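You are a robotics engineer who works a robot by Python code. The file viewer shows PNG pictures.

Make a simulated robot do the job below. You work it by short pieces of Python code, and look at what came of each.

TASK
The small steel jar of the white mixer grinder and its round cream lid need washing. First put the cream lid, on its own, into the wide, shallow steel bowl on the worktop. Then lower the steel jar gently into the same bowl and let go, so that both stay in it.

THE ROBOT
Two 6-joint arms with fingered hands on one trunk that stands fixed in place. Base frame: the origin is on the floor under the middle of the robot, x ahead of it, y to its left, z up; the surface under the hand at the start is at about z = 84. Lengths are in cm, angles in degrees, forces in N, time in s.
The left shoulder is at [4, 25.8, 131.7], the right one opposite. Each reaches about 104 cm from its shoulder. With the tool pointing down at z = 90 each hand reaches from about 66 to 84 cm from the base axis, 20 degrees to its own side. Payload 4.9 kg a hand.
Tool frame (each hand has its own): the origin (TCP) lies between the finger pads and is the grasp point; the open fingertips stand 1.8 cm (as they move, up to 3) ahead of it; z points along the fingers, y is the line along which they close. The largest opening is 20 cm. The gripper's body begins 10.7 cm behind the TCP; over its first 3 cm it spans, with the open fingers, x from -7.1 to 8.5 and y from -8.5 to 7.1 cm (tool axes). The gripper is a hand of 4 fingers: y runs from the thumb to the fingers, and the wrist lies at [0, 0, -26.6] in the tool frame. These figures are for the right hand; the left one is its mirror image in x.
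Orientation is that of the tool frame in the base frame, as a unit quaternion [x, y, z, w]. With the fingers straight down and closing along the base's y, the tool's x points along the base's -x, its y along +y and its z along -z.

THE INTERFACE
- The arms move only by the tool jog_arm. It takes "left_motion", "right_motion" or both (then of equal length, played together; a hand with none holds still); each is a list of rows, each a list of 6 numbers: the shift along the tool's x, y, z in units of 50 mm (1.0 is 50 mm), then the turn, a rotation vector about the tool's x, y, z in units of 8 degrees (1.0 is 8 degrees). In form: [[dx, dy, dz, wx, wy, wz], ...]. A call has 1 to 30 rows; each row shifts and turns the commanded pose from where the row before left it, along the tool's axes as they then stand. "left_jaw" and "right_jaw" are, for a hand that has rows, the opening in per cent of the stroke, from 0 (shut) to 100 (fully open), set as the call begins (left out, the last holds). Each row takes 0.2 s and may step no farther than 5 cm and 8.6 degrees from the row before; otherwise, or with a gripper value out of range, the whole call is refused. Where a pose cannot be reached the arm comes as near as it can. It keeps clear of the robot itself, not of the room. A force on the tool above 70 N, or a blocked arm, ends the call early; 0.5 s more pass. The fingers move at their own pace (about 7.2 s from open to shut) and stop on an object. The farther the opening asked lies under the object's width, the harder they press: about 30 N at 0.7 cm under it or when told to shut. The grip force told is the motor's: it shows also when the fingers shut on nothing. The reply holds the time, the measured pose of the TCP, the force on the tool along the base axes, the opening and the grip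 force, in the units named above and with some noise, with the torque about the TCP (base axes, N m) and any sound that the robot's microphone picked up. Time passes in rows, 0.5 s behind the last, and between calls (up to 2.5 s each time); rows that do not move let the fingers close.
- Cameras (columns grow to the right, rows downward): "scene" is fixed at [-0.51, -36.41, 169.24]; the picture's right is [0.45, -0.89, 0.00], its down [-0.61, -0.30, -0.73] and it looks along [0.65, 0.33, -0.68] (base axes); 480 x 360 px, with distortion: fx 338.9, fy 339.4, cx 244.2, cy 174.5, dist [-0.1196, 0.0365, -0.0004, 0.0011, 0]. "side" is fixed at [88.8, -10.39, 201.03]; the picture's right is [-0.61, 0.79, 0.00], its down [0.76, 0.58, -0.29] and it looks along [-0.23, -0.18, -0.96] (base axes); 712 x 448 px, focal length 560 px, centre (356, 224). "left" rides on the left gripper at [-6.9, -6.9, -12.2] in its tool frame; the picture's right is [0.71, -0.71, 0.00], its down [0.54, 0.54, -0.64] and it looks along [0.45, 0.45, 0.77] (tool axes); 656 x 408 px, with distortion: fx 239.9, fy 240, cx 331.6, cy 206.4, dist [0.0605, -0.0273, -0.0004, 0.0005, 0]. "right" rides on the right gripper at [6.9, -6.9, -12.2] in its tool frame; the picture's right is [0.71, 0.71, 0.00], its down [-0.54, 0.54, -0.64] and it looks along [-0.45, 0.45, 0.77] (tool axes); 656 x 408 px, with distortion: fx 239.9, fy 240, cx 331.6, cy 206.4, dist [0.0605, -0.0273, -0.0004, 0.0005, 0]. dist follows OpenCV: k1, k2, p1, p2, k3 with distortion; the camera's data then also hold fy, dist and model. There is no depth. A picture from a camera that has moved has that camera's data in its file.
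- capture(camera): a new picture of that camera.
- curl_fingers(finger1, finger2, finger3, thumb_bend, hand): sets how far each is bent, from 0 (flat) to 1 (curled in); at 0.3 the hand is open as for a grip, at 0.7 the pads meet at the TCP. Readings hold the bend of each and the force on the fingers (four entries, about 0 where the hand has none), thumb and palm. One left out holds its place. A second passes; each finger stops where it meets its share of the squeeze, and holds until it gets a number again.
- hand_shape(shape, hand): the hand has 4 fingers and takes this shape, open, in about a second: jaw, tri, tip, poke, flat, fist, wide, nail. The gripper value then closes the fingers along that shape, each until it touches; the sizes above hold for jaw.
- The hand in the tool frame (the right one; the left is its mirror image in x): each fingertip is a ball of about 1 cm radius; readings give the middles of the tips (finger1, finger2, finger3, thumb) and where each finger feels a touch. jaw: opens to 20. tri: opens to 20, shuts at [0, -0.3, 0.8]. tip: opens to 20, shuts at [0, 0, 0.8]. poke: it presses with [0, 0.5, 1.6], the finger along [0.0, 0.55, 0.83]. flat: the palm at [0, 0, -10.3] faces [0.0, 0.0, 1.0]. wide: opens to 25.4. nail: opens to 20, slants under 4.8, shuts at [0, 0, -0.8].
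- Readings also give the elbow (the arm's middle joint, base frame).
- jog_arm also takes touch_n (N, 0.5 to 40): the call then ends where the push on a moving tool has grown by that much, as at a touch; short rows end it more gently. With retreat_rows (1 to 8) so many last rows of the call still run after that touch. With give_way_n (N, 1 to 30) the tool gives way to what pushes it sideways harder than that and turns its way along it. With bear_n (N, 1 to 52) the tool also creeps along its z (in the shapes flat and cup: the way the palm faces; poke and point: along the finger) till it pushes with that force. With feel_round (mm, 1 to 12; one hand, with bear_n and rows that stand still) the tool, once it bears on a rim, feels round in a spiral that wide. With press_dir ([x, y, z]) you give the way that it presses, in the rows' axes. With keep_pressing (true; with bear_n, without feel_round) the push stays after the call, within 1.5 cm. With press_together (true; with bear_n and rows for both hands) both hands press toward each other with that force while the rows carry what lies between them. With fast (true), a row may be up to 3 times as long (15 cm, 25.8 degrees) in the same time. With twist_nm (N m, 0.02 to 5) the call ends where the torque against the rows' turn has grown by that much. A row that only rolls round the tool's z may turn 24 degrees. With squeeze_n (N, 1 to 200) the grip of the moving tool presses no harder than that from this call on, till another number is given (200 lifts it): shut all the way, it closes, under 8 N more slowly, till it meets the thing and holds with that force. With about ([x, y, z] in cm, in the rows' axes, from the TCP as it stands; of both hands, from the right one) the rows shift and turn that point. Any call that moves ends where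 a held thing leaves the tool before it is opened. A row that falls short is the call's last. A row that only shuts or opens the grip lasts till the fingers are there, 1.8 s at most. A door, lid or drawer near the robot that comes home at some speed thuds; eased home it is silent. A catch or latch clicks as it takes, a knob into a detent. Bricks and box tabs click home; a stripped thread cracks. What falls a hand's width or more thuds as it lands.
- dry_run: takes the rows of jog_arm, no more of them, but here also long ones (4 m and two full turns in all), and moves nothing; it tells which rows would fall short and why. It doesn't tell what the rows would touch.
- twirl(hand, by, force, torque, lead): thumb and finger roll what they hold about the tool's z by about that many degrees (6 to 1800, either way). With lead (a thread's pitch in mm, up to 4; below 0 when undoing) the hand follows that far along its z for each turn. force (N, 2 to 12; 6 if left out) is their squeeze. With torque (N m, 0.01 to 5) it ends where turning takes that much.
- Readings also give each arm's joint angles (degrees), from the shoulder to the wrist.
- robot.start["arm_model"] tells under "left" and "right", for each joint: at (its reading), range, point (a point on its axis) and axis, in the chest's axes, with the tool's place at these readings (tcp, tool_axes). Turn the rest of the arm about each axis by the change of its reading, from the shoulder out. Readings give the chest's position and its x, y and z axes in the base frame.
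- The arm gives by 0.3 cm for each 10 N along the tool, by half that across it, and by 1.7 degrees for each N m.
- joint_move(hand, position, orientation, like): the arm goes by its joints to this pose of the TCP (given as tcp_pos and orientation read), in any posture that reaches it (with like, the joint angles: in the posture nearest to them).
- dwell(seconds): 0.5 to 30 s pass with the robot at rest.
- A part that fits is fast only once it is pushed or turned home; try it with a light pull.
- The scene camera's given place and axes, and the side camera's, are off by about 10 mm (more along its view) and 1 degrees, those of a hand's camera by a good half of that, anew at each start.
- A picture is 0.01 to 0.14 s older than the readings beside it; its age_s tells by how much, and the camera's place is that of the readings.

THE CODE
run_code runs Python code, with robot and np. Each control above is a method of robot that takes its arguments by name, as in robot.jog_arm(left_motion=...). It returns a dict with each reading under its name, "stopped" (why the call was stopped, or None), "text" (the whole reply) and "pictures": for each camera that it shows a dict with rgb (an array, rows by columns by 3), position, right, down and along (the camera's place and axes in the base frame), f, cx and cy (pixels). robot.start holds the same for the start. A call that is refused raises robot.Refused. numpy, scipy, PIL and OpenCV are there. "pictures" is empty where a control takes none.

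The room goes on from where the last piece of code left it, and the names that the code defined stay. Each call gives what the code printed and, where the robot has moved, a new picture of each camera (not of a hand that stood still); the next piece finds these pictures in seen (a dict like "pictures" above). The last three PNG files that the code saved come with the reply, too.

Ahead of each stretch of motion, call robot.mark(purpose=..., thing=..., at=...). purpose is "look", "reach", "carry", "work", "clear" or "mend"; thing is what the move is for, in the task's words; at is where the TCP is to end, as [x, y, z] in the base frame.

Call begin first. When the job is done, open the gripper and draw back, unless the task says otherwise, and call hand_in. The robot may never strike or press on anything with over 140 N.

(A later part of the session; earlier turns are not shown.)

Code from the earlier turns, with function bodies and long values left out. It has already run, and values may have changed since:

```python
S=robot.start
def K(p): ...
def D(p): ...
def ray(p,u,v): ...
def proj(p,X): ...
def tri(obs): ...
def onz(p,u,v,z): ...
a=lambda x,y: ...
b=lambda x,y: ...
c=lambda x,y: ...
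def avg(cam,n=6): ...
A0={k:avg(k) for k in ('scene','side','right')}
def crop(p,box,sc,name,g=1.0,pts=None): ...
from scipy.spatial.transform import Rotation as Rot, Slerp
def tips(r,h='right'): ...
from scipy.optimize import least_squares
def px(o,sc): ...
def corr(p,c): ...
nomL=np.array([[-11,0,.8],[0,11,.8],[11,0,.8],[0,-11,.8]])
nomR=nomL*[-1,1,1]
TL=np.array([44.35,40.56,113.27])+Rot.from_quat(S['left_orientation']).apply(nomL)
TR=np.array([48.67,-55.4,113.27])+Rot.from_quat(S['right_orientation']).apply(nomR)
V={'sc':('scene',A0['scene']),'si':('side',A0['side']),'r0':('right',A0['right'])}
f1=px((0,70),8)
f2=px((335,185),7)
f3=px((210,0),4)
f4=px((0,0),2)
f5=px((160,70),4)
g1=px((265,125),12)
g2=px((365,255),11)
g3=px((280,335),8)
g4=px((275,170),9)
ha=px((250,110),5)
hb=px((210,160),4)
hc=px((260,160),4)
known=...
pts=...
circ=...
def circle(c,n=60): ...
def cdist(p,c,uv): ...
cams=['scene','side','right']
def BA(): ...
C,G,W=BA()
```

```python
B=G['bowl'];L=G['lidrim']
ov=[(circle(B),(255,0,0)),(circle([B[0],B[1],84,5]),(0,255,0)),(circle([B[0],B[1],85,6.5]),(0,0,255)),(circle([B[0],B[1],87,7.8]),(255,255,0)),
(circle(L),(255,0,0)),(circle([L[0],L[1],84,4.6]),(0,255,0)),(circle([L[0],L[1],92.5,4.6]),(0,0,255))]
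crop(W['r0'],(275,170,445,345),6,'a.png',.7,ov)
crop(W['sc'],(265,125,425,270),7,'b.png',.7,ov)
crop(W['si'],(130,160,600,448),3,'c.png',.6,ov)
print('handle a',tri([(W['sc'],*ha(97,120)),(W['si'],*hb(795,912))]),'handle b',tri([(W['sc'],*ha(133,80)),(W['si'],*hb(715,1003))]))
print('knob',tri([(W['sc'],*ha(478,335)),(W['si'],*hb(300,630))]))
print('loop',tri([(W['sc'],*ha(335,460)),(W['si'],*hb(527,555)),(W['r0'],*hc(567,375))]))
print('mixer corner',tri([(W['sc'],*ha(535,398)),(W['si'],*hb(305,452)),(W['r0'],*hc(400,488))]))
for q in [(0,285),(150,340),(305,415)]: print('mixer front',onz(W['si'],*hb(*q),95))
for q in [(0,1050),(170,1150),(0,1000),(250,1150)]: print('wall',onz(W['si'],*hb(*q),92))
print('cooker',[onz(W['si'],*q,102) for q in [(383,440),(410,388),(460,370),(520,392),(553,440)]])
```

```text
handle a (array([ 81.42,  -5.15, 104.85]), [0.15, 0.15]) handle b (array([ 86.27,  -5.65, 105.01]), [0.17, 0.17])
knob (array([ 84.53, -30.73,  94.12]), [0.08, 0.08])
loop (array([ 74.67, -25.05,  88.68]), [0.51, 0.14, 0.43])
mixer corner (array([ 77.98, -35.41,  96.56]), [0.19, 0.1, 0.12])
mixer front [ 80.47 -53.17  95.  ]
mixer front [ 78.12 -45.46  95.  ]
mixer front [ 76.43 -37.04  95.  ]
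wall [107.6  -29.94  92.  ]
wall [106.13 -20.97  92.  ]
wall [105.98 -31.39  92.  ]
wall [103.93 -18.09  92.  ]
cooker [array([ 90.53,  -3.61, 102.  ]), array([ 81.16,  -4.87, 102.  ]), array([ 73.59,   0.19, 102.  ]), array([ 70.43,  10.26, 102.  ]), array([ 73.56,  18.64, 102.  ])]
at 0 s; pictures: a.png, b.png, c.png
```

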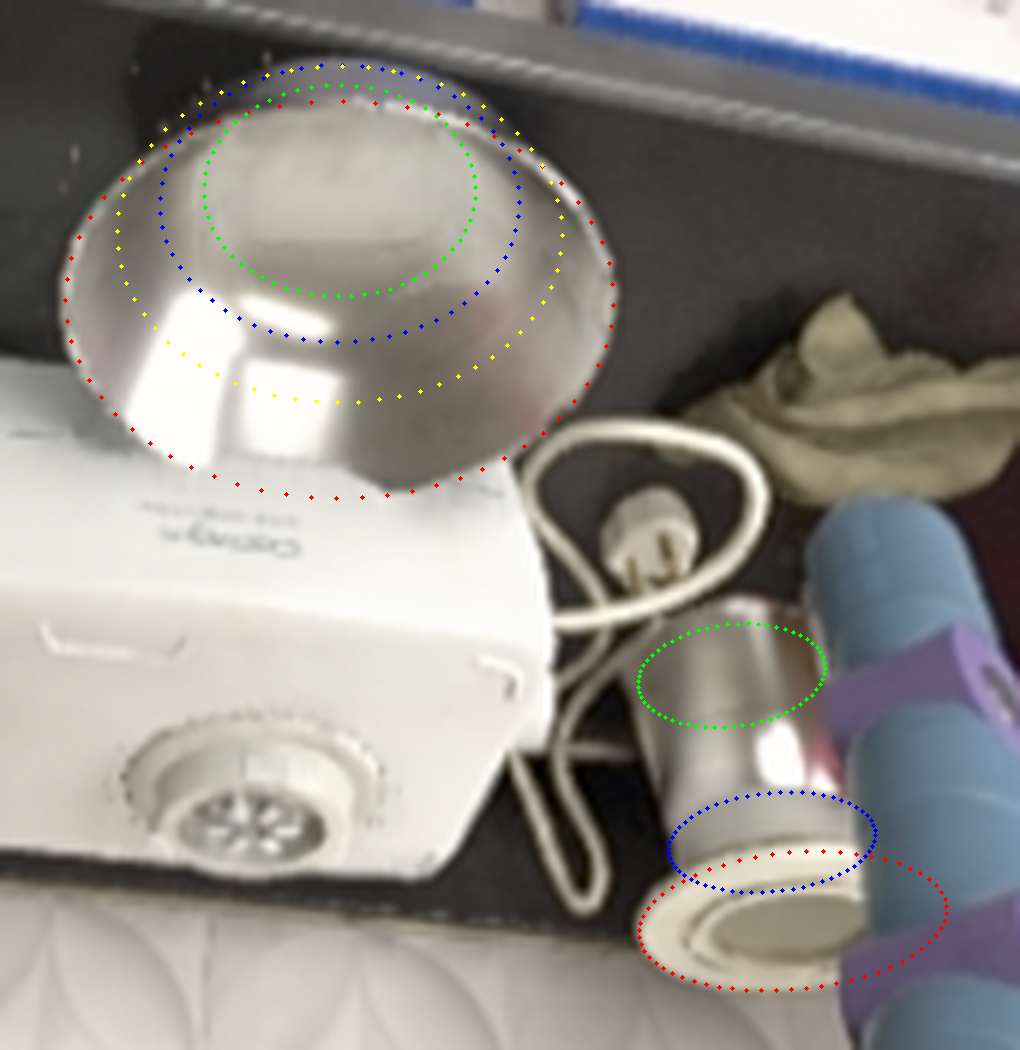

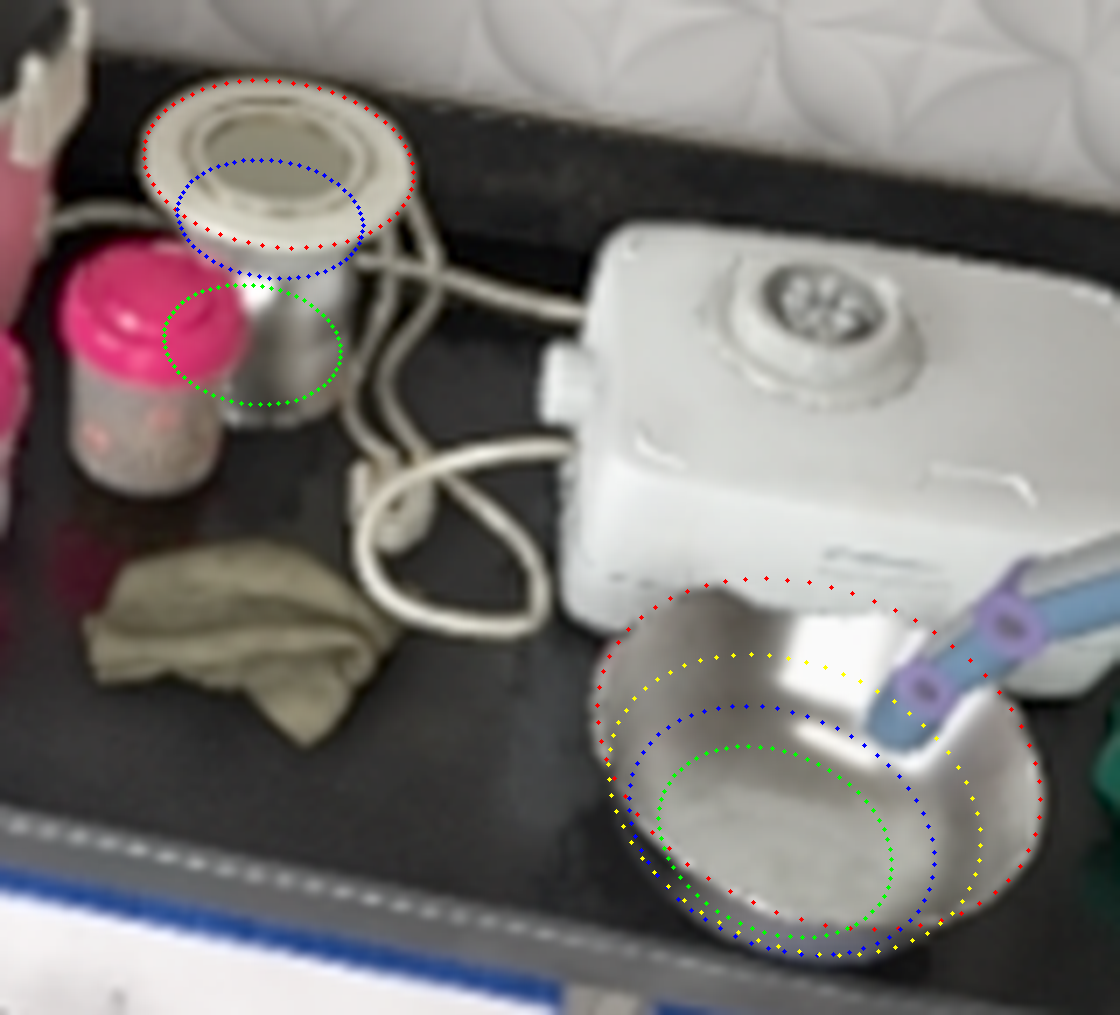

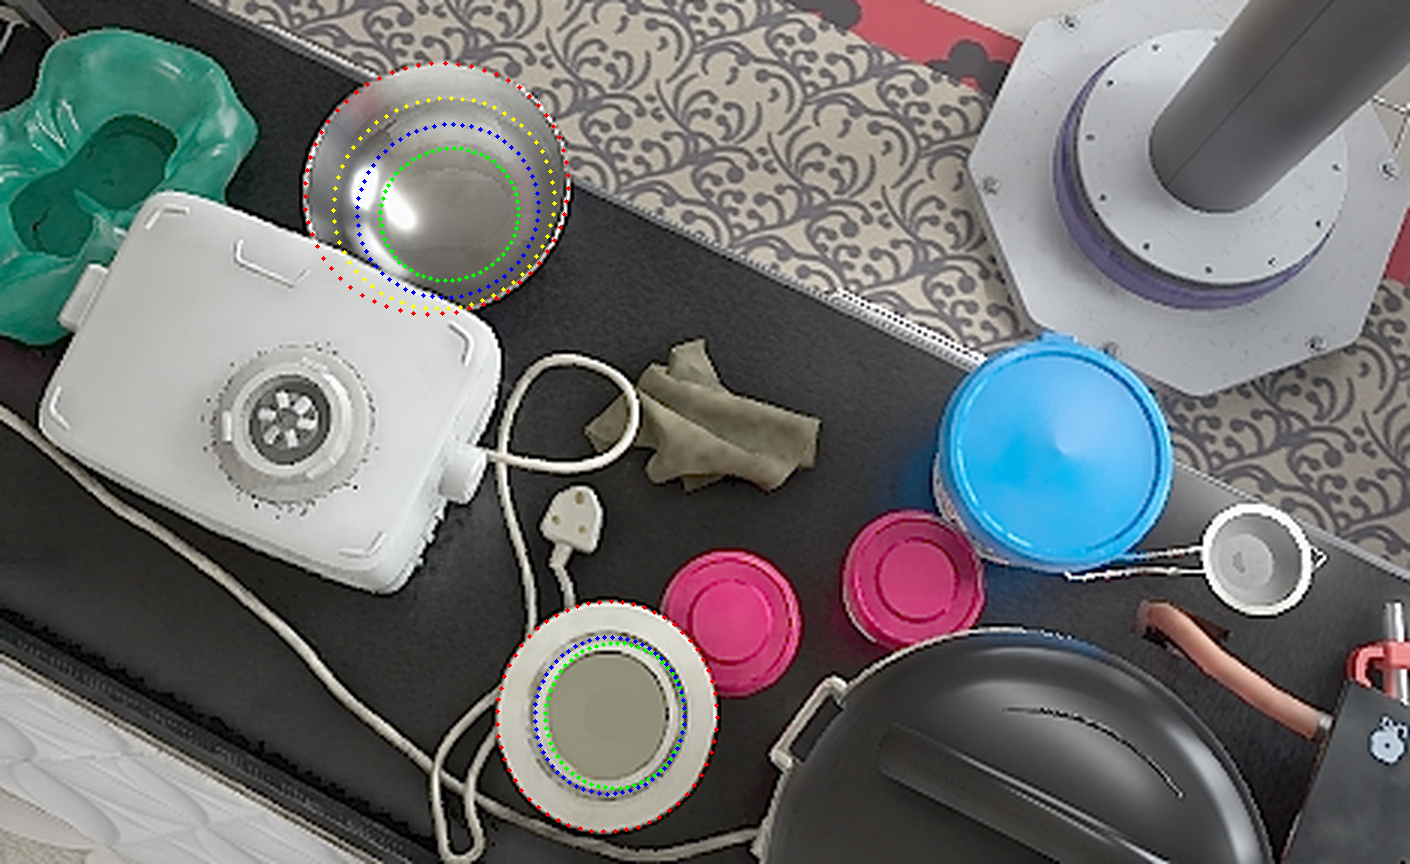

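```python
def ori(az,th):
    az,th=np.radians([az,th]);f=np.array([np.cos(az),np.sin(az),0]);y=np.array([-np.sin(az),np.cos(az),0])
    z=f*np.sin(th)+np.array([0,0,-np.cos(th)]);return Rot.from_matrix(np.stack([np.cross(y,z),y,z],1))
def fw(az): return np.array([np.cos(np.radians(az)),np.sin(np.radians(az)),0])
UP=np.array([0,0,1.])
cmd=[np.array([48.66,-55.4,113.28]),ori(-20.4,0)]
def bez(Pn,s):
    Q=np.array(Pn,float)
    while len(Q)>1: Q=Q[:-1]*(1-s)+Q[1:]*s
    return Q[0]
ease=lambda t:(lambda t:t*t*(3-2*t))(np.clip(t,0,1))
def path(ctrl,R1,n,rwin=(0,1),start=None):
    p0,R0=start or cmd;sl=Slerp([0,1],Rot.concatenate([R0,R1]));out=[]
    for i in range(1,n+1):
        t=i/n;out.append((bez([p0]+list(ctrl),ease(t)),sl(float(ease((t-rwin[0])/(rwin[1]-rwin[0]))))))
    return out
def rows(poses,start=None):
    p,R=start or cmd;o=[]
    for q,Q in poses:
        o.append([float(x) for x in np.r_[R.inv().apply(q-p)/5,np.degrees((R.inv()*Q).as_rotvec())/8]]);p,R=q,Q
    return o
def show(r):
    print('\n'.join(l for l in r['text'].split('\n') if not l.startswith(('left_','chest'))),'| stopped:',r['stopped'])
def go(poses,**kw):
    global last
    r=robot.jog_arm(right_motion=rows(poses),**kw);last=r
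    if r['stopped']: cmd[:]=[np.array(r['right_tcp_pos']),Rot.from_quat(r['right_orientation'])]
    else: cmd[:]=poses[-1]
    show(r);return r
Rg=ori(25,48)
pin=np.array([90.55,-14.6,95.6])-1.3*fw(25)
tg=pin-Rg.apply([0,0,.8])
pre=tg-4*fw(25)+7*UP
ps=path([cmd[0]+[8,14,5],pre-6*fw(25)+10*UP,pre],Rg,22,(0,.9))
rw=np.array(rows(ps));print(tg,pre,np.linalg.norm(rw[:,:3],axis=1).max(),np.linalg.norm(rw[:,3:],axis=1).max())
print(robot.dry_run(right_motion=rows(ps+[(tg,Rg),(tg+8*UP,Rg),(np.array([66,-45.5,102]),ori(5,30)),(np.array([69.5,-45.5,90]),ori(5,30))]))['text'])
for p,R in ps[::3]+[(tg,Rg)]: print(p.round(1),(p+R.apply([14.6,0,-1.7])).round(1),(p+R.apply([6.9,-6.9,-12.2])).round(1),(p+R.apply([0,8.6,.8])).round(1))
ov=[(circle([86,10.5,104,14.3]),(0,255,0)),(circle([86,10.5,96,14]),(255,255,0)),(np.array([[81.4,-5.15,z] for z in range(97,106)]+[[86.3,-5.65,z] for z in range(97,106)]),(255,0,0))]
crop(W['sc'],(180,85,340,205),7,'a.png',.7,ov)
crop(W['si'],(280,320,580,448),4,'b.png',.6,ov)
crop(W['r0'],(400,240,520,380),7,'c.png',.7,ov)
```

```text
[ 88.83298552 -15.400657    96.13530449] [ 85.20775437 -17.09113005 103.13530449] 0.885051772589278 0.6152318653175535
right hand would fall short: row 9, 10, 11, 12, 13, 14, 15, 16, 17, 18, 19, 20, 21, 22, 23, 24, 25, 26 (row 9: joint 2 at its end (1 is at the shoulder); short by 1.8 cm and 2.0 degrees; another posture of the arm reaches the last pose)
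right fingertips at the last pose, as now bent (base frame): [[60.5, -46.3, 83.9], [68.9, -34.6, 89.3], [79.3, -44.6, 94.8], [70.8, -56.4, 89.3]]
[ 48.8 -55.1 113.4] [ 35.1 -50.1 115. ] [ 39.9 -59.3 125.5] [ 51.8 -47.1 112.6]
[ 51.1 -51.6 114.4] [ 36.9 -47.6 114.8] [ 41.5 -56.4 125.7] [ 53.5 -43.3 113.8]
[ 56.5 -44.4 115.2] [ 42.1 -42.3 113.4] [ 46.1 -50.6 124.9] [ 57.9 -35.9 115. ]
[ 64.8 -35.1 114.5] [ 50.8 -35.3 110. ] [ 53.9 -43.2 122.2] [ 64.8 -26.4 114.5]
[ 73.8 -26.2 111.9] [ 61.1 -28.7 104.9] [ 63.1 -36.2 117.4] [ 72.3 -17.7 111.8]
[ 80.7 -20.2 108.1] [ 69.6 -24.2  99.3] [ 70.6 -31.6 112. ] [ 78.1 -12.  107.8]
[ 84.2 -17.6 104.6] [ 74.2 -22.3  94.9] [ 74.7 -29.6 107.7] [ 81.2  -9.6 104.1]
[ 85.2 -17.1 103.1] [ 75.2 -21.8  93.4] [ 75.7 -29.1 106.2] [ 82.1  -9.  102.6]
[ 88.8 -15.4  96.1] [ 78.8 -20.1  86.4] [ 79.3 -27.4  99.2] [85.7 -7.4 95.6]
at 0 s; pictures: scene, side, a.png, b.png, c.png
```

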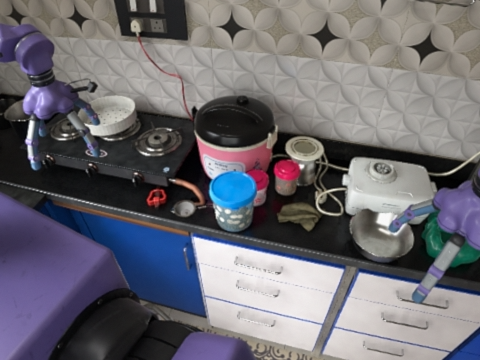

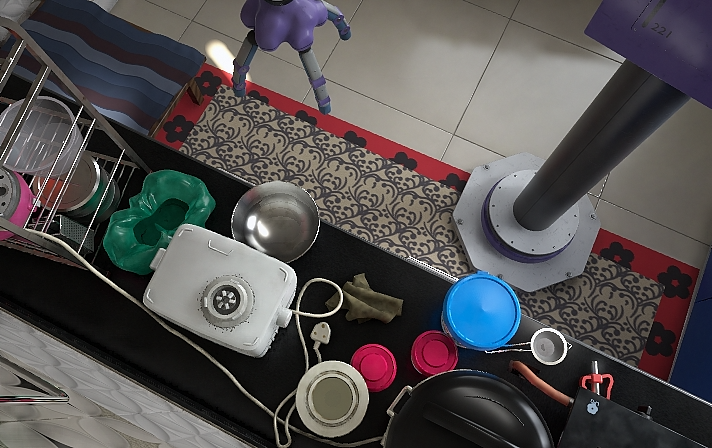

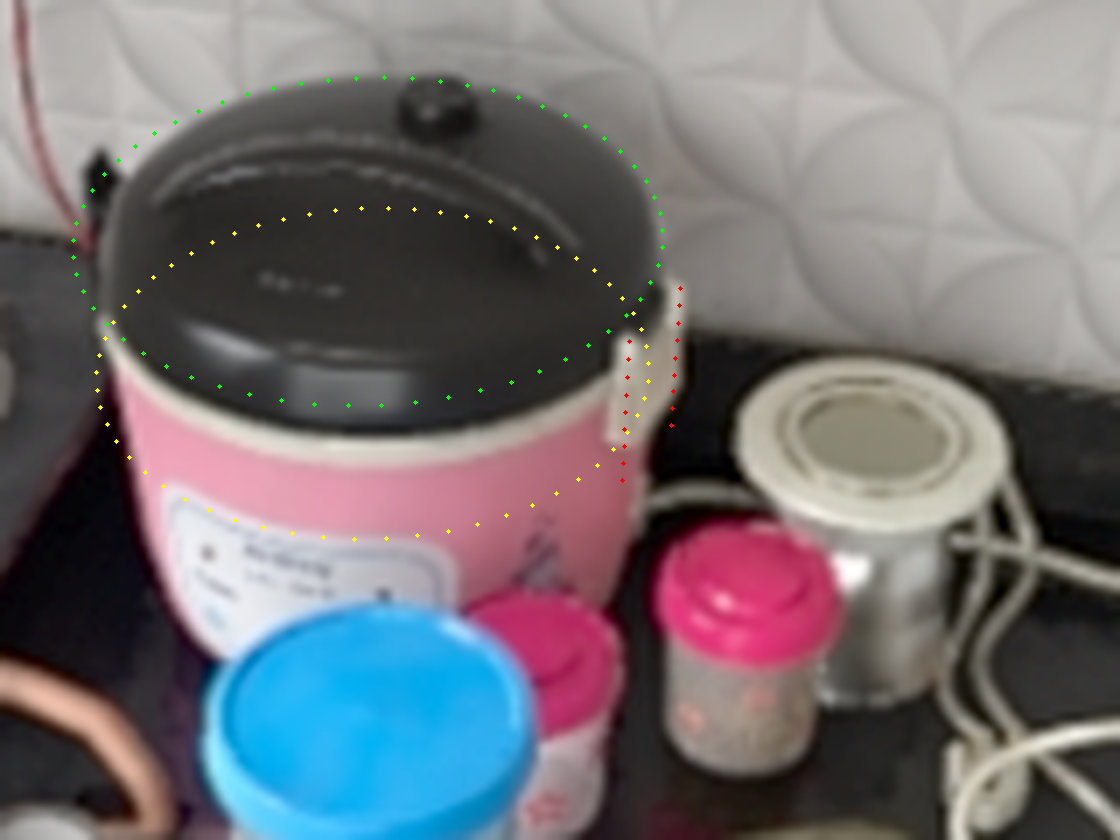

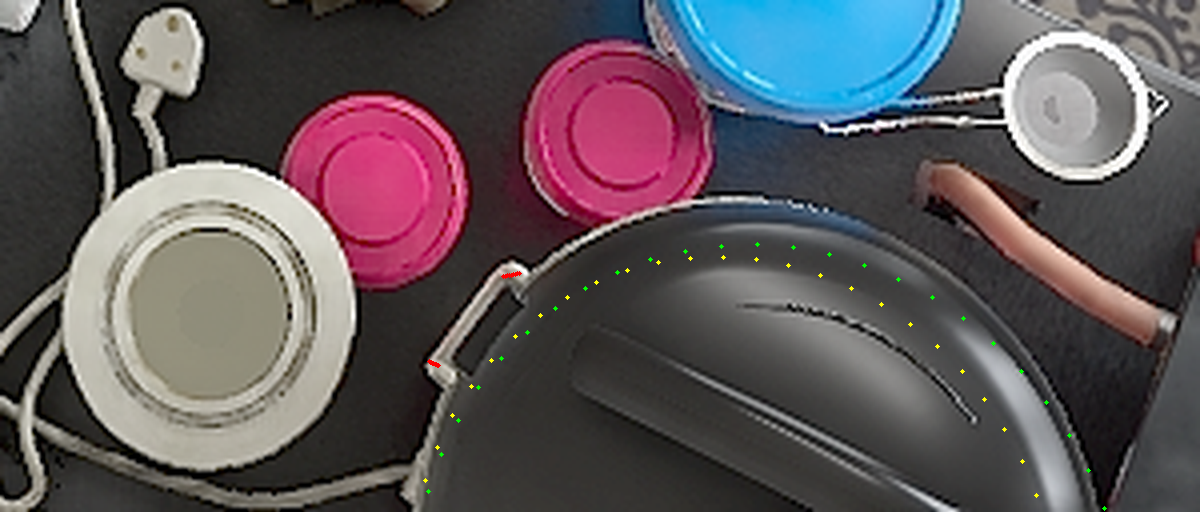

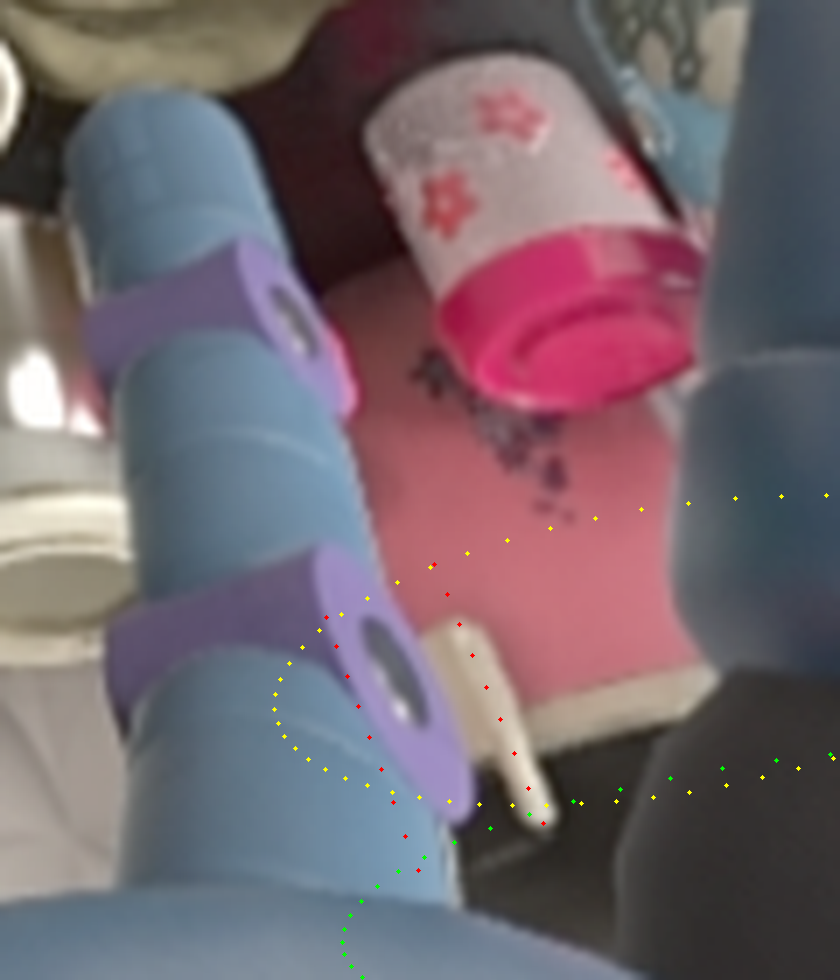

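```python
AM=S['arm_model'];CH=np.array([0,0,131.67])
def fk(q,h='right',full=False):
    m=AM[h];R=np.eye(3);t=np.zeros(3);J=[]
    for i in range(7):
        p=np.array(m['point'][i]);J.append(R@p+t+CH)
        if i==2: continue
        ax=np.array(m['axis'][i]);Ri=Rot.from_rotvec(ax/np.linalg.norm(ax)*np.radians(q[i]-m['at'][i])).as_matrix()
        t=t+R@(p-Ri@p);R=R@Ri
    pos=R@np.array(m['tcp'])+t+CH;Q=Rot.from_matrix(R@np.array(m['tool_axes']).T)
    return (pos,Q,np.array(J)) if full else (pos,Q)
idx=[0,1,3,4,5,6]
def ik(p,R,q0,h='right',lim=True):
    rg=np.array(AM[h]['range'])[idx]
    def f(x):
        q=np.zeros(7);q[idx]=x;a,b=fk(q,h);return np.r_[a-p,30*(b*R.inv()).as_rotvec()]
    x0=np.array(q0,float)[idx]
    s=least_squares(f,np.clip(x0,rg[:,0]+.01,rg[:,1]-.01),bounds=(rg[:,0],rg[:,1]),max_nfev=60) if lim else least_squares(f,x0)
    q=np.zeros(7);q[idx]=s.x;return q,np.linalg.norm(s.fun)
def allik(p,R,h='right',n=25):
    rg=np.array(AM[h]['range']);rs=np.random.RandomState(0);o=[]
    for _ in range(n):
        q,e=ik(p,R,rs.uniform(rg[:,0],rg[:,1]),h)
        if e<.05 and not any(np.abs(q-u).max()<2 for u in o): o.append(q)
    return o
np.set_printoptions(suppress=True,linewidth=200)
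for nm,p,R in [('start',*cmd),('pre',pre,Rg),('grasp',tg,Rg),('jar',np.array([90.2,-14.8,94]),ori(25,33)),('over',np.array([66,-45.5,102]),ori(10,30)),('bowl',np.array([69.5,-45.5,90]),ori(10,28))]:
    print(nm)
    for q in allik(p,R): J=fk(q,full=True)[2];print('  ',q.round(0),'elbow',J[3].round(0),'wrist',J[5].round(0))
```

```text
start
   [ -9. 116.   0. 101. -93.  92.  93.] elbow [ 10. -59. 148.] wrist [ 49. -55. 140.]
   [ -8. 116.   0. 101. 142. -92. -32.] elbow [ 10. -59. 148.] wrist [ 49. -55. 140.]
pre
   [ 40.  -0.   0.  78.  44. -87. -87.] elbow [ 31. -26. 105.] wrist [ 67. -25. 121.]
grasp
   [ 43.  -2.   0.  63.  39. -72. -96.] elbow [ 32. -24. 107.] wrist [ 71. -24. 114.]
jar
   [ 58.  -4.   0.  39.  33. -79. -92.] elbow [ 37. -23. 115.] wrist [ 77. -21. 116.]
over
   [  22.   42.    0.  101.   82. -109.  -56.] elbow [ 17. -51. 107.] wrist [ 53. -48. 125.]
   [-37. 138.   0. 101. -55.  17.  87.] elbow [ 23. -51. 152.] wrist [ 53. -48. 125.]
   [-37. 138.   0. 101. 134. -17. -84.] elbow [ 23. -51. 152.] wrist [ 53. -48. 125.]
bowl
   [ 21.  31.   0.  87.  66. -98. -71.] elbow [ 19. -45. 103.] wrist [ 57. -48. 113.]
at 0 s; pictures: none, as the robot has not moved
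```

```python
q0=np.array(AM['right']['at'])
Rg=ori(28,48)
pin=np.array([90.55,-14.6,95.6])-1.3*fw(28);tg=pin-Rg.apply([0,0,.8])
p1=np.array([80.5,-21.5,109])
q1,e=ik(p1,Rg,[40,0,0,78,44,-87,-87]);print(q1.round(1),e)
for t in np.linspace(0,1,11):
    p,R,J=fk(q0+(q1-q0)*t,full=True)
    T=p+R.apply([[14.6,0,-1.7],[0,11,.8],[-14.6,0,-1.7],[0,-11,.8]])
    print(round(t,1),p.round(0),R.apply([0,0,1]).round(2),T.round(0).tolist(),J[3].round(0))
```

```text
[  38.7    6.9    0.    89.3   58.9 -101.3  -80.5] 5.937550817200464e-14
0.0 [ 49. -55. 113.] [ 0.  0. -1.] [[35.0, -50.0, 115.0], [52.0, -45.0, 113.0], [62.0, -60.0, 115.0], [45.0, -66.0, 112.0]] [ 10. -59. 148.]
0.1 [ 56. -50. 114.] [ 0.33  0.33 -0.88] [[42.0, -49.0, 111.0], [56.0, -39.0, 117.0], [70.0, -52.0, 121.0], [57.0, -60.0, 110.0]] [  8. -62. 141.]
0.2 [ 64. -46. 120.] [ 0.63  0.53 -0.57] [[53.0, -46.0, 111.0], [61.0, -37.0, 124.0], [73.0, -48.0, 132.0], [68.0, -55.0, 115.0]] [  7. -63. 135.]
0.3 [ 70. -47. 128.] [ 0.84  0.52 -0.16] [[64.0, -46.0, 114.0], [65.0, -38.0, 131.0], [72.0, -51.0, 142.0], [75.0, -56.0, 124.0]] [  8. -63. 128.]
0.4 [ 73. -52. 133.] [0.94 0.31 0.16] [[73.0, -49.0, 119.0], [70.0, -42.0, 136.0], [71.0, -56.0, 147.0], [78.0, -62.0, 131.0]] [  9. -61. 121.]
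0.5 [ 76. -58. 134.] [0.96 0.01 0.29] [[78.0, -54.0, 120.0], [76.0, -48.0, 137.0], [70.0, -62.0, 147.0], [77.0, -69.0, 131.0]] [ 12. -59. 115.]
0.6 [ 78. -62. 129.] [ 0.95 -0.25  0.19] [[80.0, -58.0, 115.0], [81.0, -52.0, 132.0], [73.0, -65.0, 142.0], [77.0, -72.0, 126.0]] [ 15. -55. 111.]
0.7 [ 81. -60. 121.] [ 0.94 -0.35 -0.07] [[79.0, -55.0, 107.0], [85.0, -50.0, 124.0], [78.0, -63.0, 135.0], [77.0, -70.0, 118.0]] [ 19. -50. 107.]
0.8 [ 83. -51. 113.] [ 0.91 -0.23 -0.35] [[77.0, -47.0, 100.0], [87.0, -41.0, 115.0], [85.0, -55.0, 127.0], [80.0, -61.0, 111.0]] [ 23. -44. 105.]
0.9 [ 83. -37. 109.] [ 0.82  0.04 -0.57] [[73.0, -36.0, 98.0], [84.0, -26.0, 109.0], [90.0, -38.0, 122.0], [84.0, -48.0, 108.0]] [ 27. -37. 104.]
1.0 [ 80. -22. 109.] [ 0.66  0.35 -0.67] [[71.0, -27.0, 99.0], [76.0, -12.0, 108.0], [88.0, -18.0, 121.0], [86.0, -31.0, 108.0]] [ 30. -30. 105.]
at 0 s; pictures: none, as the robot has not moved
```

```python
import itertools
pre=tg-5*fw(28)+7*UP+[0,-1,0]
p0=cmd[0];best=[]
for x,y,z,az,th in itertools.product([62,68,74],[-50,-42,-34,-27],[112,118],[0,15,28],[48,60]):
    p=np.array([x,y,z],float);R=ori(az,th);q,e=ik(p,R,[25,30,0,95,70,-90,-70])
    if e>.05: continue
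    F=[fk(q0+(q-q0)*t) for t in np.linspace(0,1,15)];X=np.array([f[0] for f in F])
    d=(p-p0);t=np.clip((X-p0)@d/(d@d),0,1);dev=np.linalg.norm(X-p0-t[:,None]*d,axis=1).max()
    ln=np.linalg.norm(np.diff(X,axis=0),axis=1).sum()+np.linalg.norm(pre-p)
    rot=sum(np.degrees((F[i][1].inv()*F[i+1][1]).magnitude()) for i in range(14))+np.degrees((R.inv()*Rg).magnitude())
    best.append((round(ln),round(dev),round(rot),round(X[:,2].min()),round(X[:,2].max()),(x,y,z,az,th),q.round(0).tolist()))
for b_ in sorted(best)[:12]: print(b_)
print()
for b_ in sorted(best,key=lambda b:b[1])[:8]: print(b_)
```

```text
(82, 14, 169, 112, 126, (62, -34, 112, 15, 60), [-4.0, 75.0, 0.0, 129.0, 59.0, -49.0, -42.0])
(84, 12, 162, 113, 129, (62, -34, 118, 15, 60), [-1.0, 90.0, 0.0, 130.0, 64.0, -44.0, -35.0])
(90, 21, 242, 112, 130, (74, -27, 112, 0, 60), [23.0, 3.0, 0.0, 114.0, 30.0, -92.0, -62.0])
(91, 18, 211, 112, 128, (62, -34, 112, 0, 60), [5.0, 42.0, 0.0, 134.0, 48.0, -86.0, -36.0])
(91, 19, 191, 112, 129, (62, -27, 112, 28, 60), [6.0, 50.0, 0.0, 127.0, 74.0, -68.0, -67.0])
(91, 19, 204, 112, 129, (62, -27, 112, 15, 60), [7.0, 34.0, 0.0, 133.0, 58.0, -85.0, -54.0])
(91, 20, 240, 111, 129, (68, -27, 112, 0, 60), [16.0, 4.0, 0.0, 125.0, 32.0, -97.0, -58.0])
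(92, 20, 202, 112, 131, (68, -34, 112, 15, 60), [12.0, 43.0, 0.0, 119.0, 65.0, -74.0, -61.0])
(92, 20, 225, 112, 131, (68, -34, 112, 0, 60), [14.0, 27.0, 0.0, 124.0, 45.0, -89.0, -49.0])
(92, 21, 217, 112, 130, (68, -27, 112, 15, 60), [15.0, 23.0, 0.0, 123.0, 56.0, -89.0, -62.0])
(93, 19, 186, 112, 130, (68, -42, 112, 15, 60), [5.0, 65.0, 0.0, 114.0, 74.0, -52.0, -66.0])
(93, 19, 237, 111, 128, (62, -27, 112, 0, 60), [8.0, 6.0, 0.0, 135.0, 35.0, -100.0, -55.0])

(84, 12, 162, 113, 129, (62, -34, 118, 15, 60), [-1.0, 90.0, 0.0, 130.0, 64.0, -44.0, -35.0])
(82, 14, 169, 112, 126, (62, -34, 112, 15, 60), [-4.0, 75.0, 0.0, 129.0, 59.0, -49.0, -42.0])
(97, 16, 182, 113, 131, (68, -50, 118, 0, 60), [1.0, 88.0, 0.0, 114.0, 66.0, -45.0, -38.0])
(98, 17, 191, 113, 135, (68, -42, 118, 15, 60), [12.0, 68.0, 0.0, 114.0, 80.0, -59.0, -63.0])
(91, 18, 211, 112, 128, (62, -34, 112, 0, 60), [5.0, 42.0, 0.0, 134.0, 48.0, -86.0, -36.0])
(97, 18, 218, 112, 134, (62, -34, 118, 0, 60), [13.0, 44.0, 0.0, 134.0, 58.0, -96.0, -31.0])
(94, 18, 184, 112, 128, (68, -50, 112, 0, 60), [-2.0, 78.0, 0.0, 113.0, 59.0, -46.0, -41.0])
(99, 18, 213, 113, 136, (68, -42, 118, 0, 60), [16.0, 54.0, 0.0, 120.0, 62.0, -80.0, -41.0])
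at 0 s; pictures: none, as the robot has not moved
```

```python
pw=np.array([63,-32.,112]);Rw=ori(22,58)
qw,e=ik(pw,Rw,[5,60,0,125,70,-60,-60]);print(qw.round(1),e)
X=np.array([fk(q0+(qw-q0)*t)[0] for t in np.linspace(0,1,15)]);d=pw-p0;t=np.clip((X-p0)@d/(d@d),0,1);dev=np.linalg.norm(X-p0-t[:,None]*d,axis=1).max();print('dev',dev)
pre=tg-5*fw(28)+6*UP+[0.3,-0.6,0]
ps=path([pre-5*fw(28)+5*UP,pre],Rg,12,start=[pw,Rw])
def chk(ps,q):
    o=[]
    for p,R in ps:
        q,e=ik(p,R,q);o.append(np.r_[q,e])
    return np.array(o)
o=chk(ps,qw);print(o.round(0)[::2])
assert dev<19.5 and o[:,-1].max()<.05
robot.mark(purpose='reach',thing='cream lid',at=[float(v) for v in tg])
r=robot.hand_shape(shape='tip',hand='right');show(r)
r=robot.joint_move(hand='right',position=pw.tolist(),orientation=Rw.as_quat().tolist(),like=qw.tolist());show(r)
cmd[:]=[pw,Rw]
dr=robot.dry_run(right_motion=rows(ps+[(tg,Rg)]))['text'];print(dr)
if not r['stopped'] and 'would fall short' not in dr:
    r=go(ps,right_jaw=76)
```

```text
[  4.3  60.    0.  125.5  73.1 -62.6 -60.9] 1.4802780812378287e-12
dev 18.600984864841475
[[  7.  54.   0. 124.  73. -68. -62.   0.]
 [ 16.  32.   0. 117.  70. -86. -69.   0.]
 [ 25.  15.   0. 106.  62. -93. -77.   0.]
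 [ 32.   7.   0.  93.  55. -92. -84.   0.]
 [ 37.   4.   0.  83.  51. -89. -88.   0.]
 [ 39.   2.   0.  78.  49. -88. -91.   0.]]
time: 0.9
right_tcp_pos: [48.69, -55.41, 113.21]
right_orientation: [0.177, 0.984, 0.0, 0.0]
right_contact_force: [-1.2, 0.8, 0.5]
right_ft_torque: [0.03, -0.01, 0.02]
right_grip_width: 20.02
right_gripper_force: 0.1
right_shape: tip
right_bend: [0.0, 0.3, 0.0, 0.3]
right_finger forces: [0.0, 0.1, 0.1, 0.0, 0.0, 0.0]
right_fingertips: [[14.15, 0.0, -0.99], [0.06, 10.94, 0.76], [-14.17, 0.05, -0.98], [-0.02, -11.01, 0.84]]
right_joint angles: [-8.4, 116.4, 0.0, 100.9, -92.8, 91.8, 93.1]
right_elbow: [9.82, -59.54, 147.6] | stopped: None
time: 6.6
right_tcp_pos: [63.03, -32.0, 111.98]
right_orientation: [-0.166, 0.859, 0.093, 0.476]
right_contact_force: [0.9, 0.1, 0.2]
right_ft_torque: [-0.01, 0.01, 0.02]
right_grip_width: 19.97
right_gripper_force: 0.2
right_shape: tip
right_bend: [0.0, 0.3, 0.0, 0.3]
right_finger forces: [0.1, 0.0, 0.0, 0.1, 0.1, 0.0]
right_fingertips: [[14.39, 0.02, -1.17], [0.06, 10.94, 0.76], [-14.4, 0.07, -1.12], [-0.02, -11.01, 0.84]]
right_joint angles: [-21.1, 120.2, 0.0, 125.4, 9.4, -15.2, 19.0]
right_elbow: [13.86, -57.96, 148.07] | stopped: None
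right hand would fall short: row 3, 4, 5, 6, 7, 8, 9, 10, 11, 12, 13 (row 3: joint 2 at its end (1 is at the shoulder); short by 0.4 cm and 0.0 degrees; another posture of the arm reaches the last pose)
right fingertips at the last pose, as now bent (base frame): [[79.6, -20.4, 86.2], [84.3, -5.6, 95.6], [96.7, -11.4, 107.6], [94.6, -25.0, 95.6]]
at 7 s; pictures: scene, right, side
```

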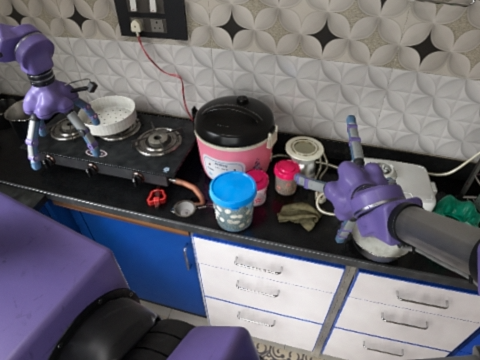

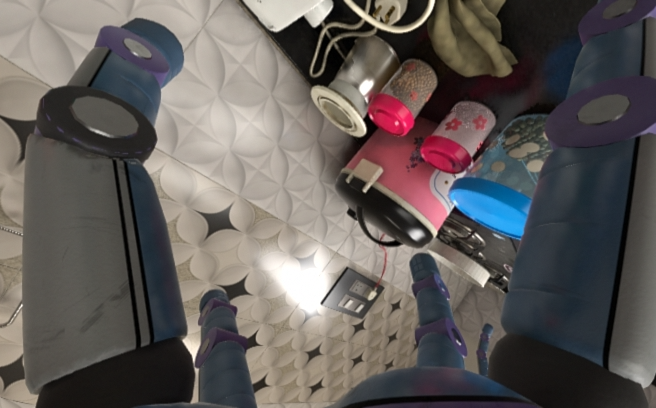

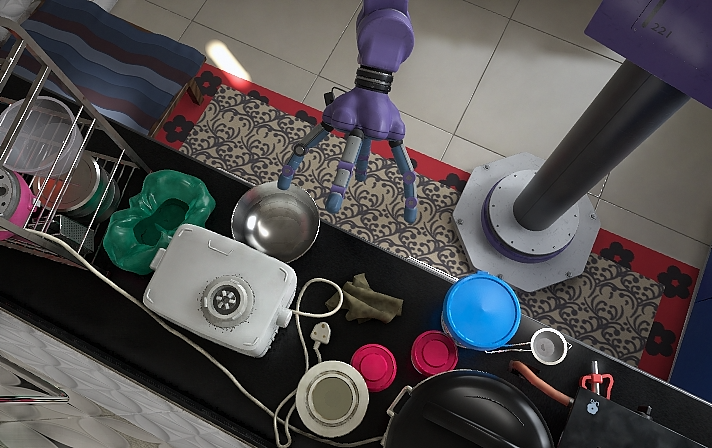

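```python
A1={k:avg(k,4) for k in ('scene','side','right')};r1=r
qc=np.array(r['right_joint angles'])
print(fk(qc)[0])
for p,R in [([78,-22,111],Rg),([74,-24,112],Rg),([72,-25,112],ori(28,52)),([76,-22,112],ori(28,55))]:
    p=np.array(p,float);sol=allik(p,R,n=14);print(p,[s.round(0).tolist() for s in sol])
    q=min(sol,key=lambda s:s[1]);F=[fk(qc+(q-qc)*t) for t in np.linspace(0,1,9)];X=np.array([f[0] for f in F])
    d=p-pw;t=np.clip((X-pw)@d/(d@d),0,1);print('  dev',np.linalg.norm(X-pw-t[:,None]*d,axis=1).max().round(1),X.round(0).tolist())
crop(A1['right'],(295,20,435,200),6,'a.png',.8)
```

```text
[ 63.0646043  -32.02924585 112.02840386]
[ 78. -22. 111.] [[37.0, 8.0, 0.0, 95.0, 63.0, -106.0, -76.0]]
  dev 27.9 [[63.0, -32.0, 112.0], [68.0, -41.0, 119.0], [70.0, -50.0, 122.0], [70.0, -56.0, 121.0], [71.0, -58.0, 118.0], [72.0, -56.0, 113.0], [75.0, -48.0, 109.0], [77.0, -36.0, 108.0], [78.0, -22.0, 111.0]]
[ 74. -24. 112.] [[34.0, 14.0, 0.0, 103.0, 70.0, -110.0, -70.0]]
  dev 24.7 [[63.0, -32.0, 112.0], [67.0, -40.0, 118.0], [69.0, -48.0, 121.0], [69.0, -53.0, 120.0], [69.0, -55.0, 117.0], [70.0, -53.0, 113.0], [72.0, -46.0, 110.0], [73.0, -36.0, 110.0], [74.0, -24.0, 112.0]]
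[ 72. -25. 112.] [[28.0, 19.0, 0.0, 108.0, 72.0, -103.0, -72.0]]
  dev 21.4 [[63.0, -32.0, 112.0], [67.0, -39.0, 117.0], [68.0, -46.0, 120.0], [69.0, -50.0, 119.0], [69.0, -52.0, 117.0], [69.0, -50.0, 113.0], [71.0, -44.0, 111.0], [72.0, -36.0, 110.0], [72.0, -25.0, 112.0]]
[ 76. -22. 112.] [[31.0, 12.0, 0.0, 103.0, 64.0, -98.0, -78.0]]
  dev 23.4 [[63.0, -32.0, 112.0], [67.0, -39.0, 118.0], [69.0, -47.0, 120.0], [70.0, -52.0, 120.0], [70.0, -54.0, 117.0], [71.0, -51.0, 113.0], [73.0, -45.0, 110.0], [75.0, -35.0, 110.0], [76.0, -22.0, 112.0]]
at 7 s; pictures: a.png
```

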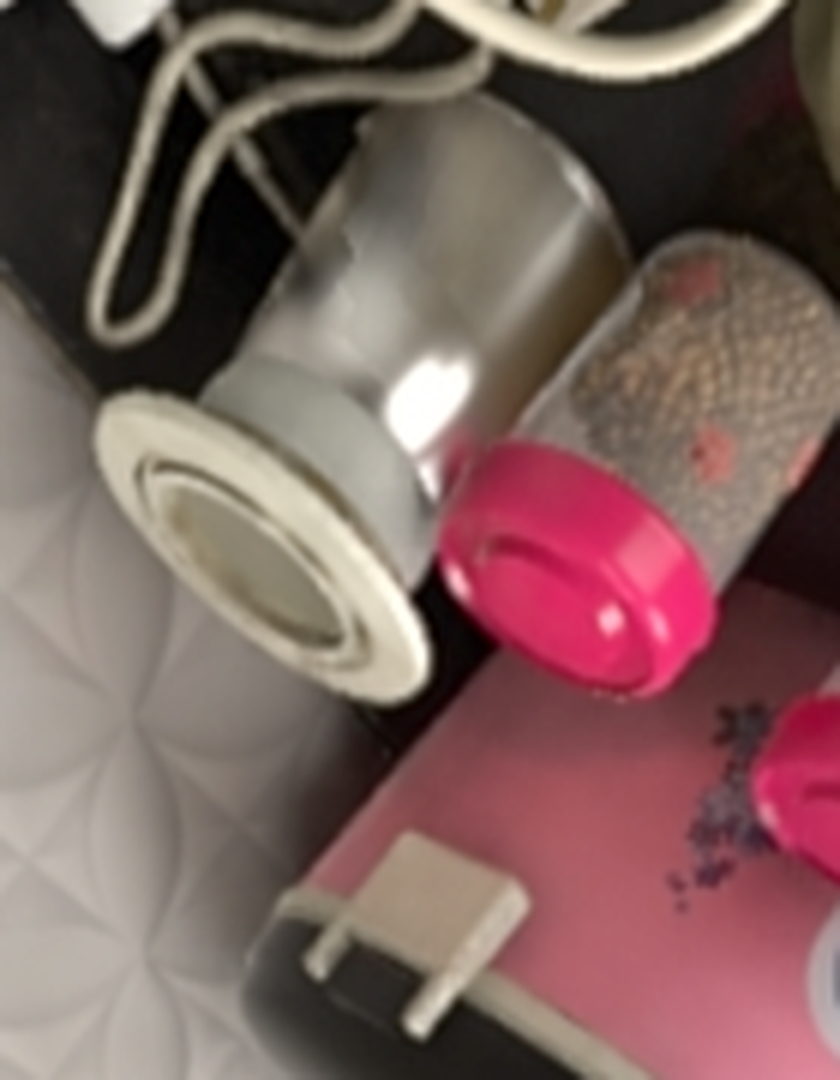

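```python
best=[]
for x,y,z,az,th in itertools.product([66,70,74,78],[-29,-26,-23],[109,112],[18,28],[52,58,64]):
    p=np.array([x,y,z],float);R=ori(az,th);q,e=ik(p,R,[25,20,0,105,70,-90,-70])
    if e>.05 or q[1]>30: continue
    F=[fk(qc+(q-qc)*t) for t in np.linspace(0,1,15)];X=np.array([f[0] for f in F])
    d=(p-pw);t=np.clip((X-pw)@d/(d@d),0,1);dev=np.linalg.norm(X-pw-t[:,None]*d,axis=1).max()
    low=min((f[0]+f[1].apply([14.4,0,-1.1]))[2] for f in F)
    best.append((round(dev,1),round(X[:,2].min()),round(low),(x,y,z,az,th),q.round(0).tolist()))
for b_ in sorted(best)[:16]: print(b_)
V['r1']=('right',A1['right']);k1=px((295,20),6)
pts['lid'].append(('r1',k1(250,563)))
circ['lidrim'][1].extend([('r1',k1(*q)) for q in [(97,440),(135,525),(215,613),(300,673),(385,703)]])
pts['pink'].append(('r1',k1(565,617)))
pts['ha']=[('sc',ha(97,120)),('si',hb(795,912)),('r1',k1(417,1027))]
pts['hb']=[('sc',ha(133,80)),('si',hb(715,1003)),('r1',k1(316,968))]
circ['jarbase']=([90.5,-14.6,84,5.2],[('r1',k1(*q)) for q in [(358,128),(490,100),(560,150),(610,215),(630,258)]]+[('sc',g1(*q)) for q in [(400,718),(470,728),(540,710),(585,675)]]+[('r0',g2(*q)) for q in [(380,163),(300,178),(470,178)]])
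C,G,W=BA()
crop(corr(A1['side'],C['side']),(260,80,440,240),6,'a.png',.8,[(tips(r1),(255,0,0))])
crop(corr(A1['scene'],C['scene']),(270,105,420,255),6,'b.png',.8,[(tips(r1),(255,0,0))])
L=G['lidrim']
crop(W['r1'],(295,20,435,200),6,'c.png',.8,[(circle(L),(255,0,0)),(circle(L-[0,0,.8,0]),(255,255,0)),(circle(G['jarbase']),(0,255,0)),(circle([L[0],L[1],92.5,4.6]),(0,0,255))])
```

```text
(np.float64(9.7), 109, 96, (66, -26, 109, 18, 64), [7.0, 26.0, 0.0, 125.0, 54.0, -75.0, -69.0])
(np.float64(9.8), 108, 96, (66, -23, 109, 18, 64), [8.0, 16.0, 0.0, 126.0, 50.0, -80.0, -72.0])
(np.float64(10.3), 111, 99, (66, -26, 112, 18, 64), [10.0, 27.0, 0.0, 126.0, 56.0, -79.0, -65.0])
(np.float64(10.4), 111, 98, (66, -23, 112, 18, 64), [11.0, 17.0, 0.0, 127.0, 52.0, -85.0, -68.0])
(np.float64(10.5), 108, 96, (66, -23, 109, 28, 64), [9.0, 26.0, 0.0, 122.0, 65.0, -75.0, -79.0])
(np.float64(10.9), 111, 98, (66, -23, 112, 28, 64), [12.0, 27.0, 0.0, 123.0, 67.0, -79.0, -75.0])
(np.float64(12.2), 108, 96, (66, -23, 109, 18, 58), [12.0, 14.0, 0.0, 125.0, 53.0, -93.0, -67.0])
(np.float64(12.2), 108, 97, (66, -26, 109, 18, 58), [11.0, 24.0, 0.0, 124.0, 58.0, -87.0, -65.0])
(np.float64(12.8), 108, 96, (66, -23, 109, 28, 58), [13.0, 23.0, 0.0, 121.0, 67.0, -88.0, -74.0])
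(np.float64(12.8), 110, 98, (66, -23, 112, 18, 58), [16.0, 14.0, 0.0, 126.0, 56.0, -98.0, -63.0])
(np.float64(12.8), 111, 99, (66, -26, 112, 18, 58), [15.0, 24.0, 0.0, 125.0, 61.0, -92.0, -61.0])
(np.float64(13.2), 108, 95, (70, -23, 109, 18, 64), [13.0, 13.0, 0.0, 119.0, 49.0, -80.0, -75.0])
(np.float64(13.4), 110, 99, (66, -23, 112, 28, 58), [17.0, 24.0, 0.0, 122.0, 70.0, -92.0, -70.0])
(np.float64(13.5), 108, 96, (70, -26, 109, 18, 64), [12.0, 21.0, 0.0, 118.0, 53.0, -76.0, -74.0])
(np.float64(13.7), 110, 98, (70, -23, 112, 18, 64), [16.0, 13.0, 0.0, 120.0, 51.0, -85.0, -72.0])
(np.float64(13.8), 109, 96, (70, -29, 109, 18, 64), [12.0, 29.0, 0.0, 117.0, 57.0, -72.0, -73.0])
{'scene': array([0.63, 0.86, 1.7 , 0.27, 0.  , 0.66]), 'side': array([ 0.29, -0.98,  0.95,  0.24, -0.04,  0.07]), 'right': array([-0.26, -0.02,  0.41, -0.18,  0.62,  0.05])} rms 0.6315438260319713 2.504027338231124
lid [ 90.27 -14.49  96.56]
coupler [ 88.64 -40.58  98.47]
cl1 [ 66.72 -25.39  84.3 ]
cl2 [ 66.2  -15.36  84.77]
pink [ 81.15 -11.82  93.82]
blue [61.35 -2.15 98.27]
d1 [ 61.87 -38.95  79.17]
d2 [ 62.65 -43.28  78.79]
d3 [ 61.54 -38.7   11.28]
d4 [ 62.26 -43.36  11.62]
ha [ 81.07  -5.25 105.19]
hb [ 85.87  -5.7  105.24]
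lidrim [ 90.16 -14.51  96.6    6.49]
bowl [ 70.31 -45.36  90.88   9.01]
jarbase [ 90.1  -14.56  84.15   5.52]
at 7 s; pictures: a.png, b.png, c.png
```

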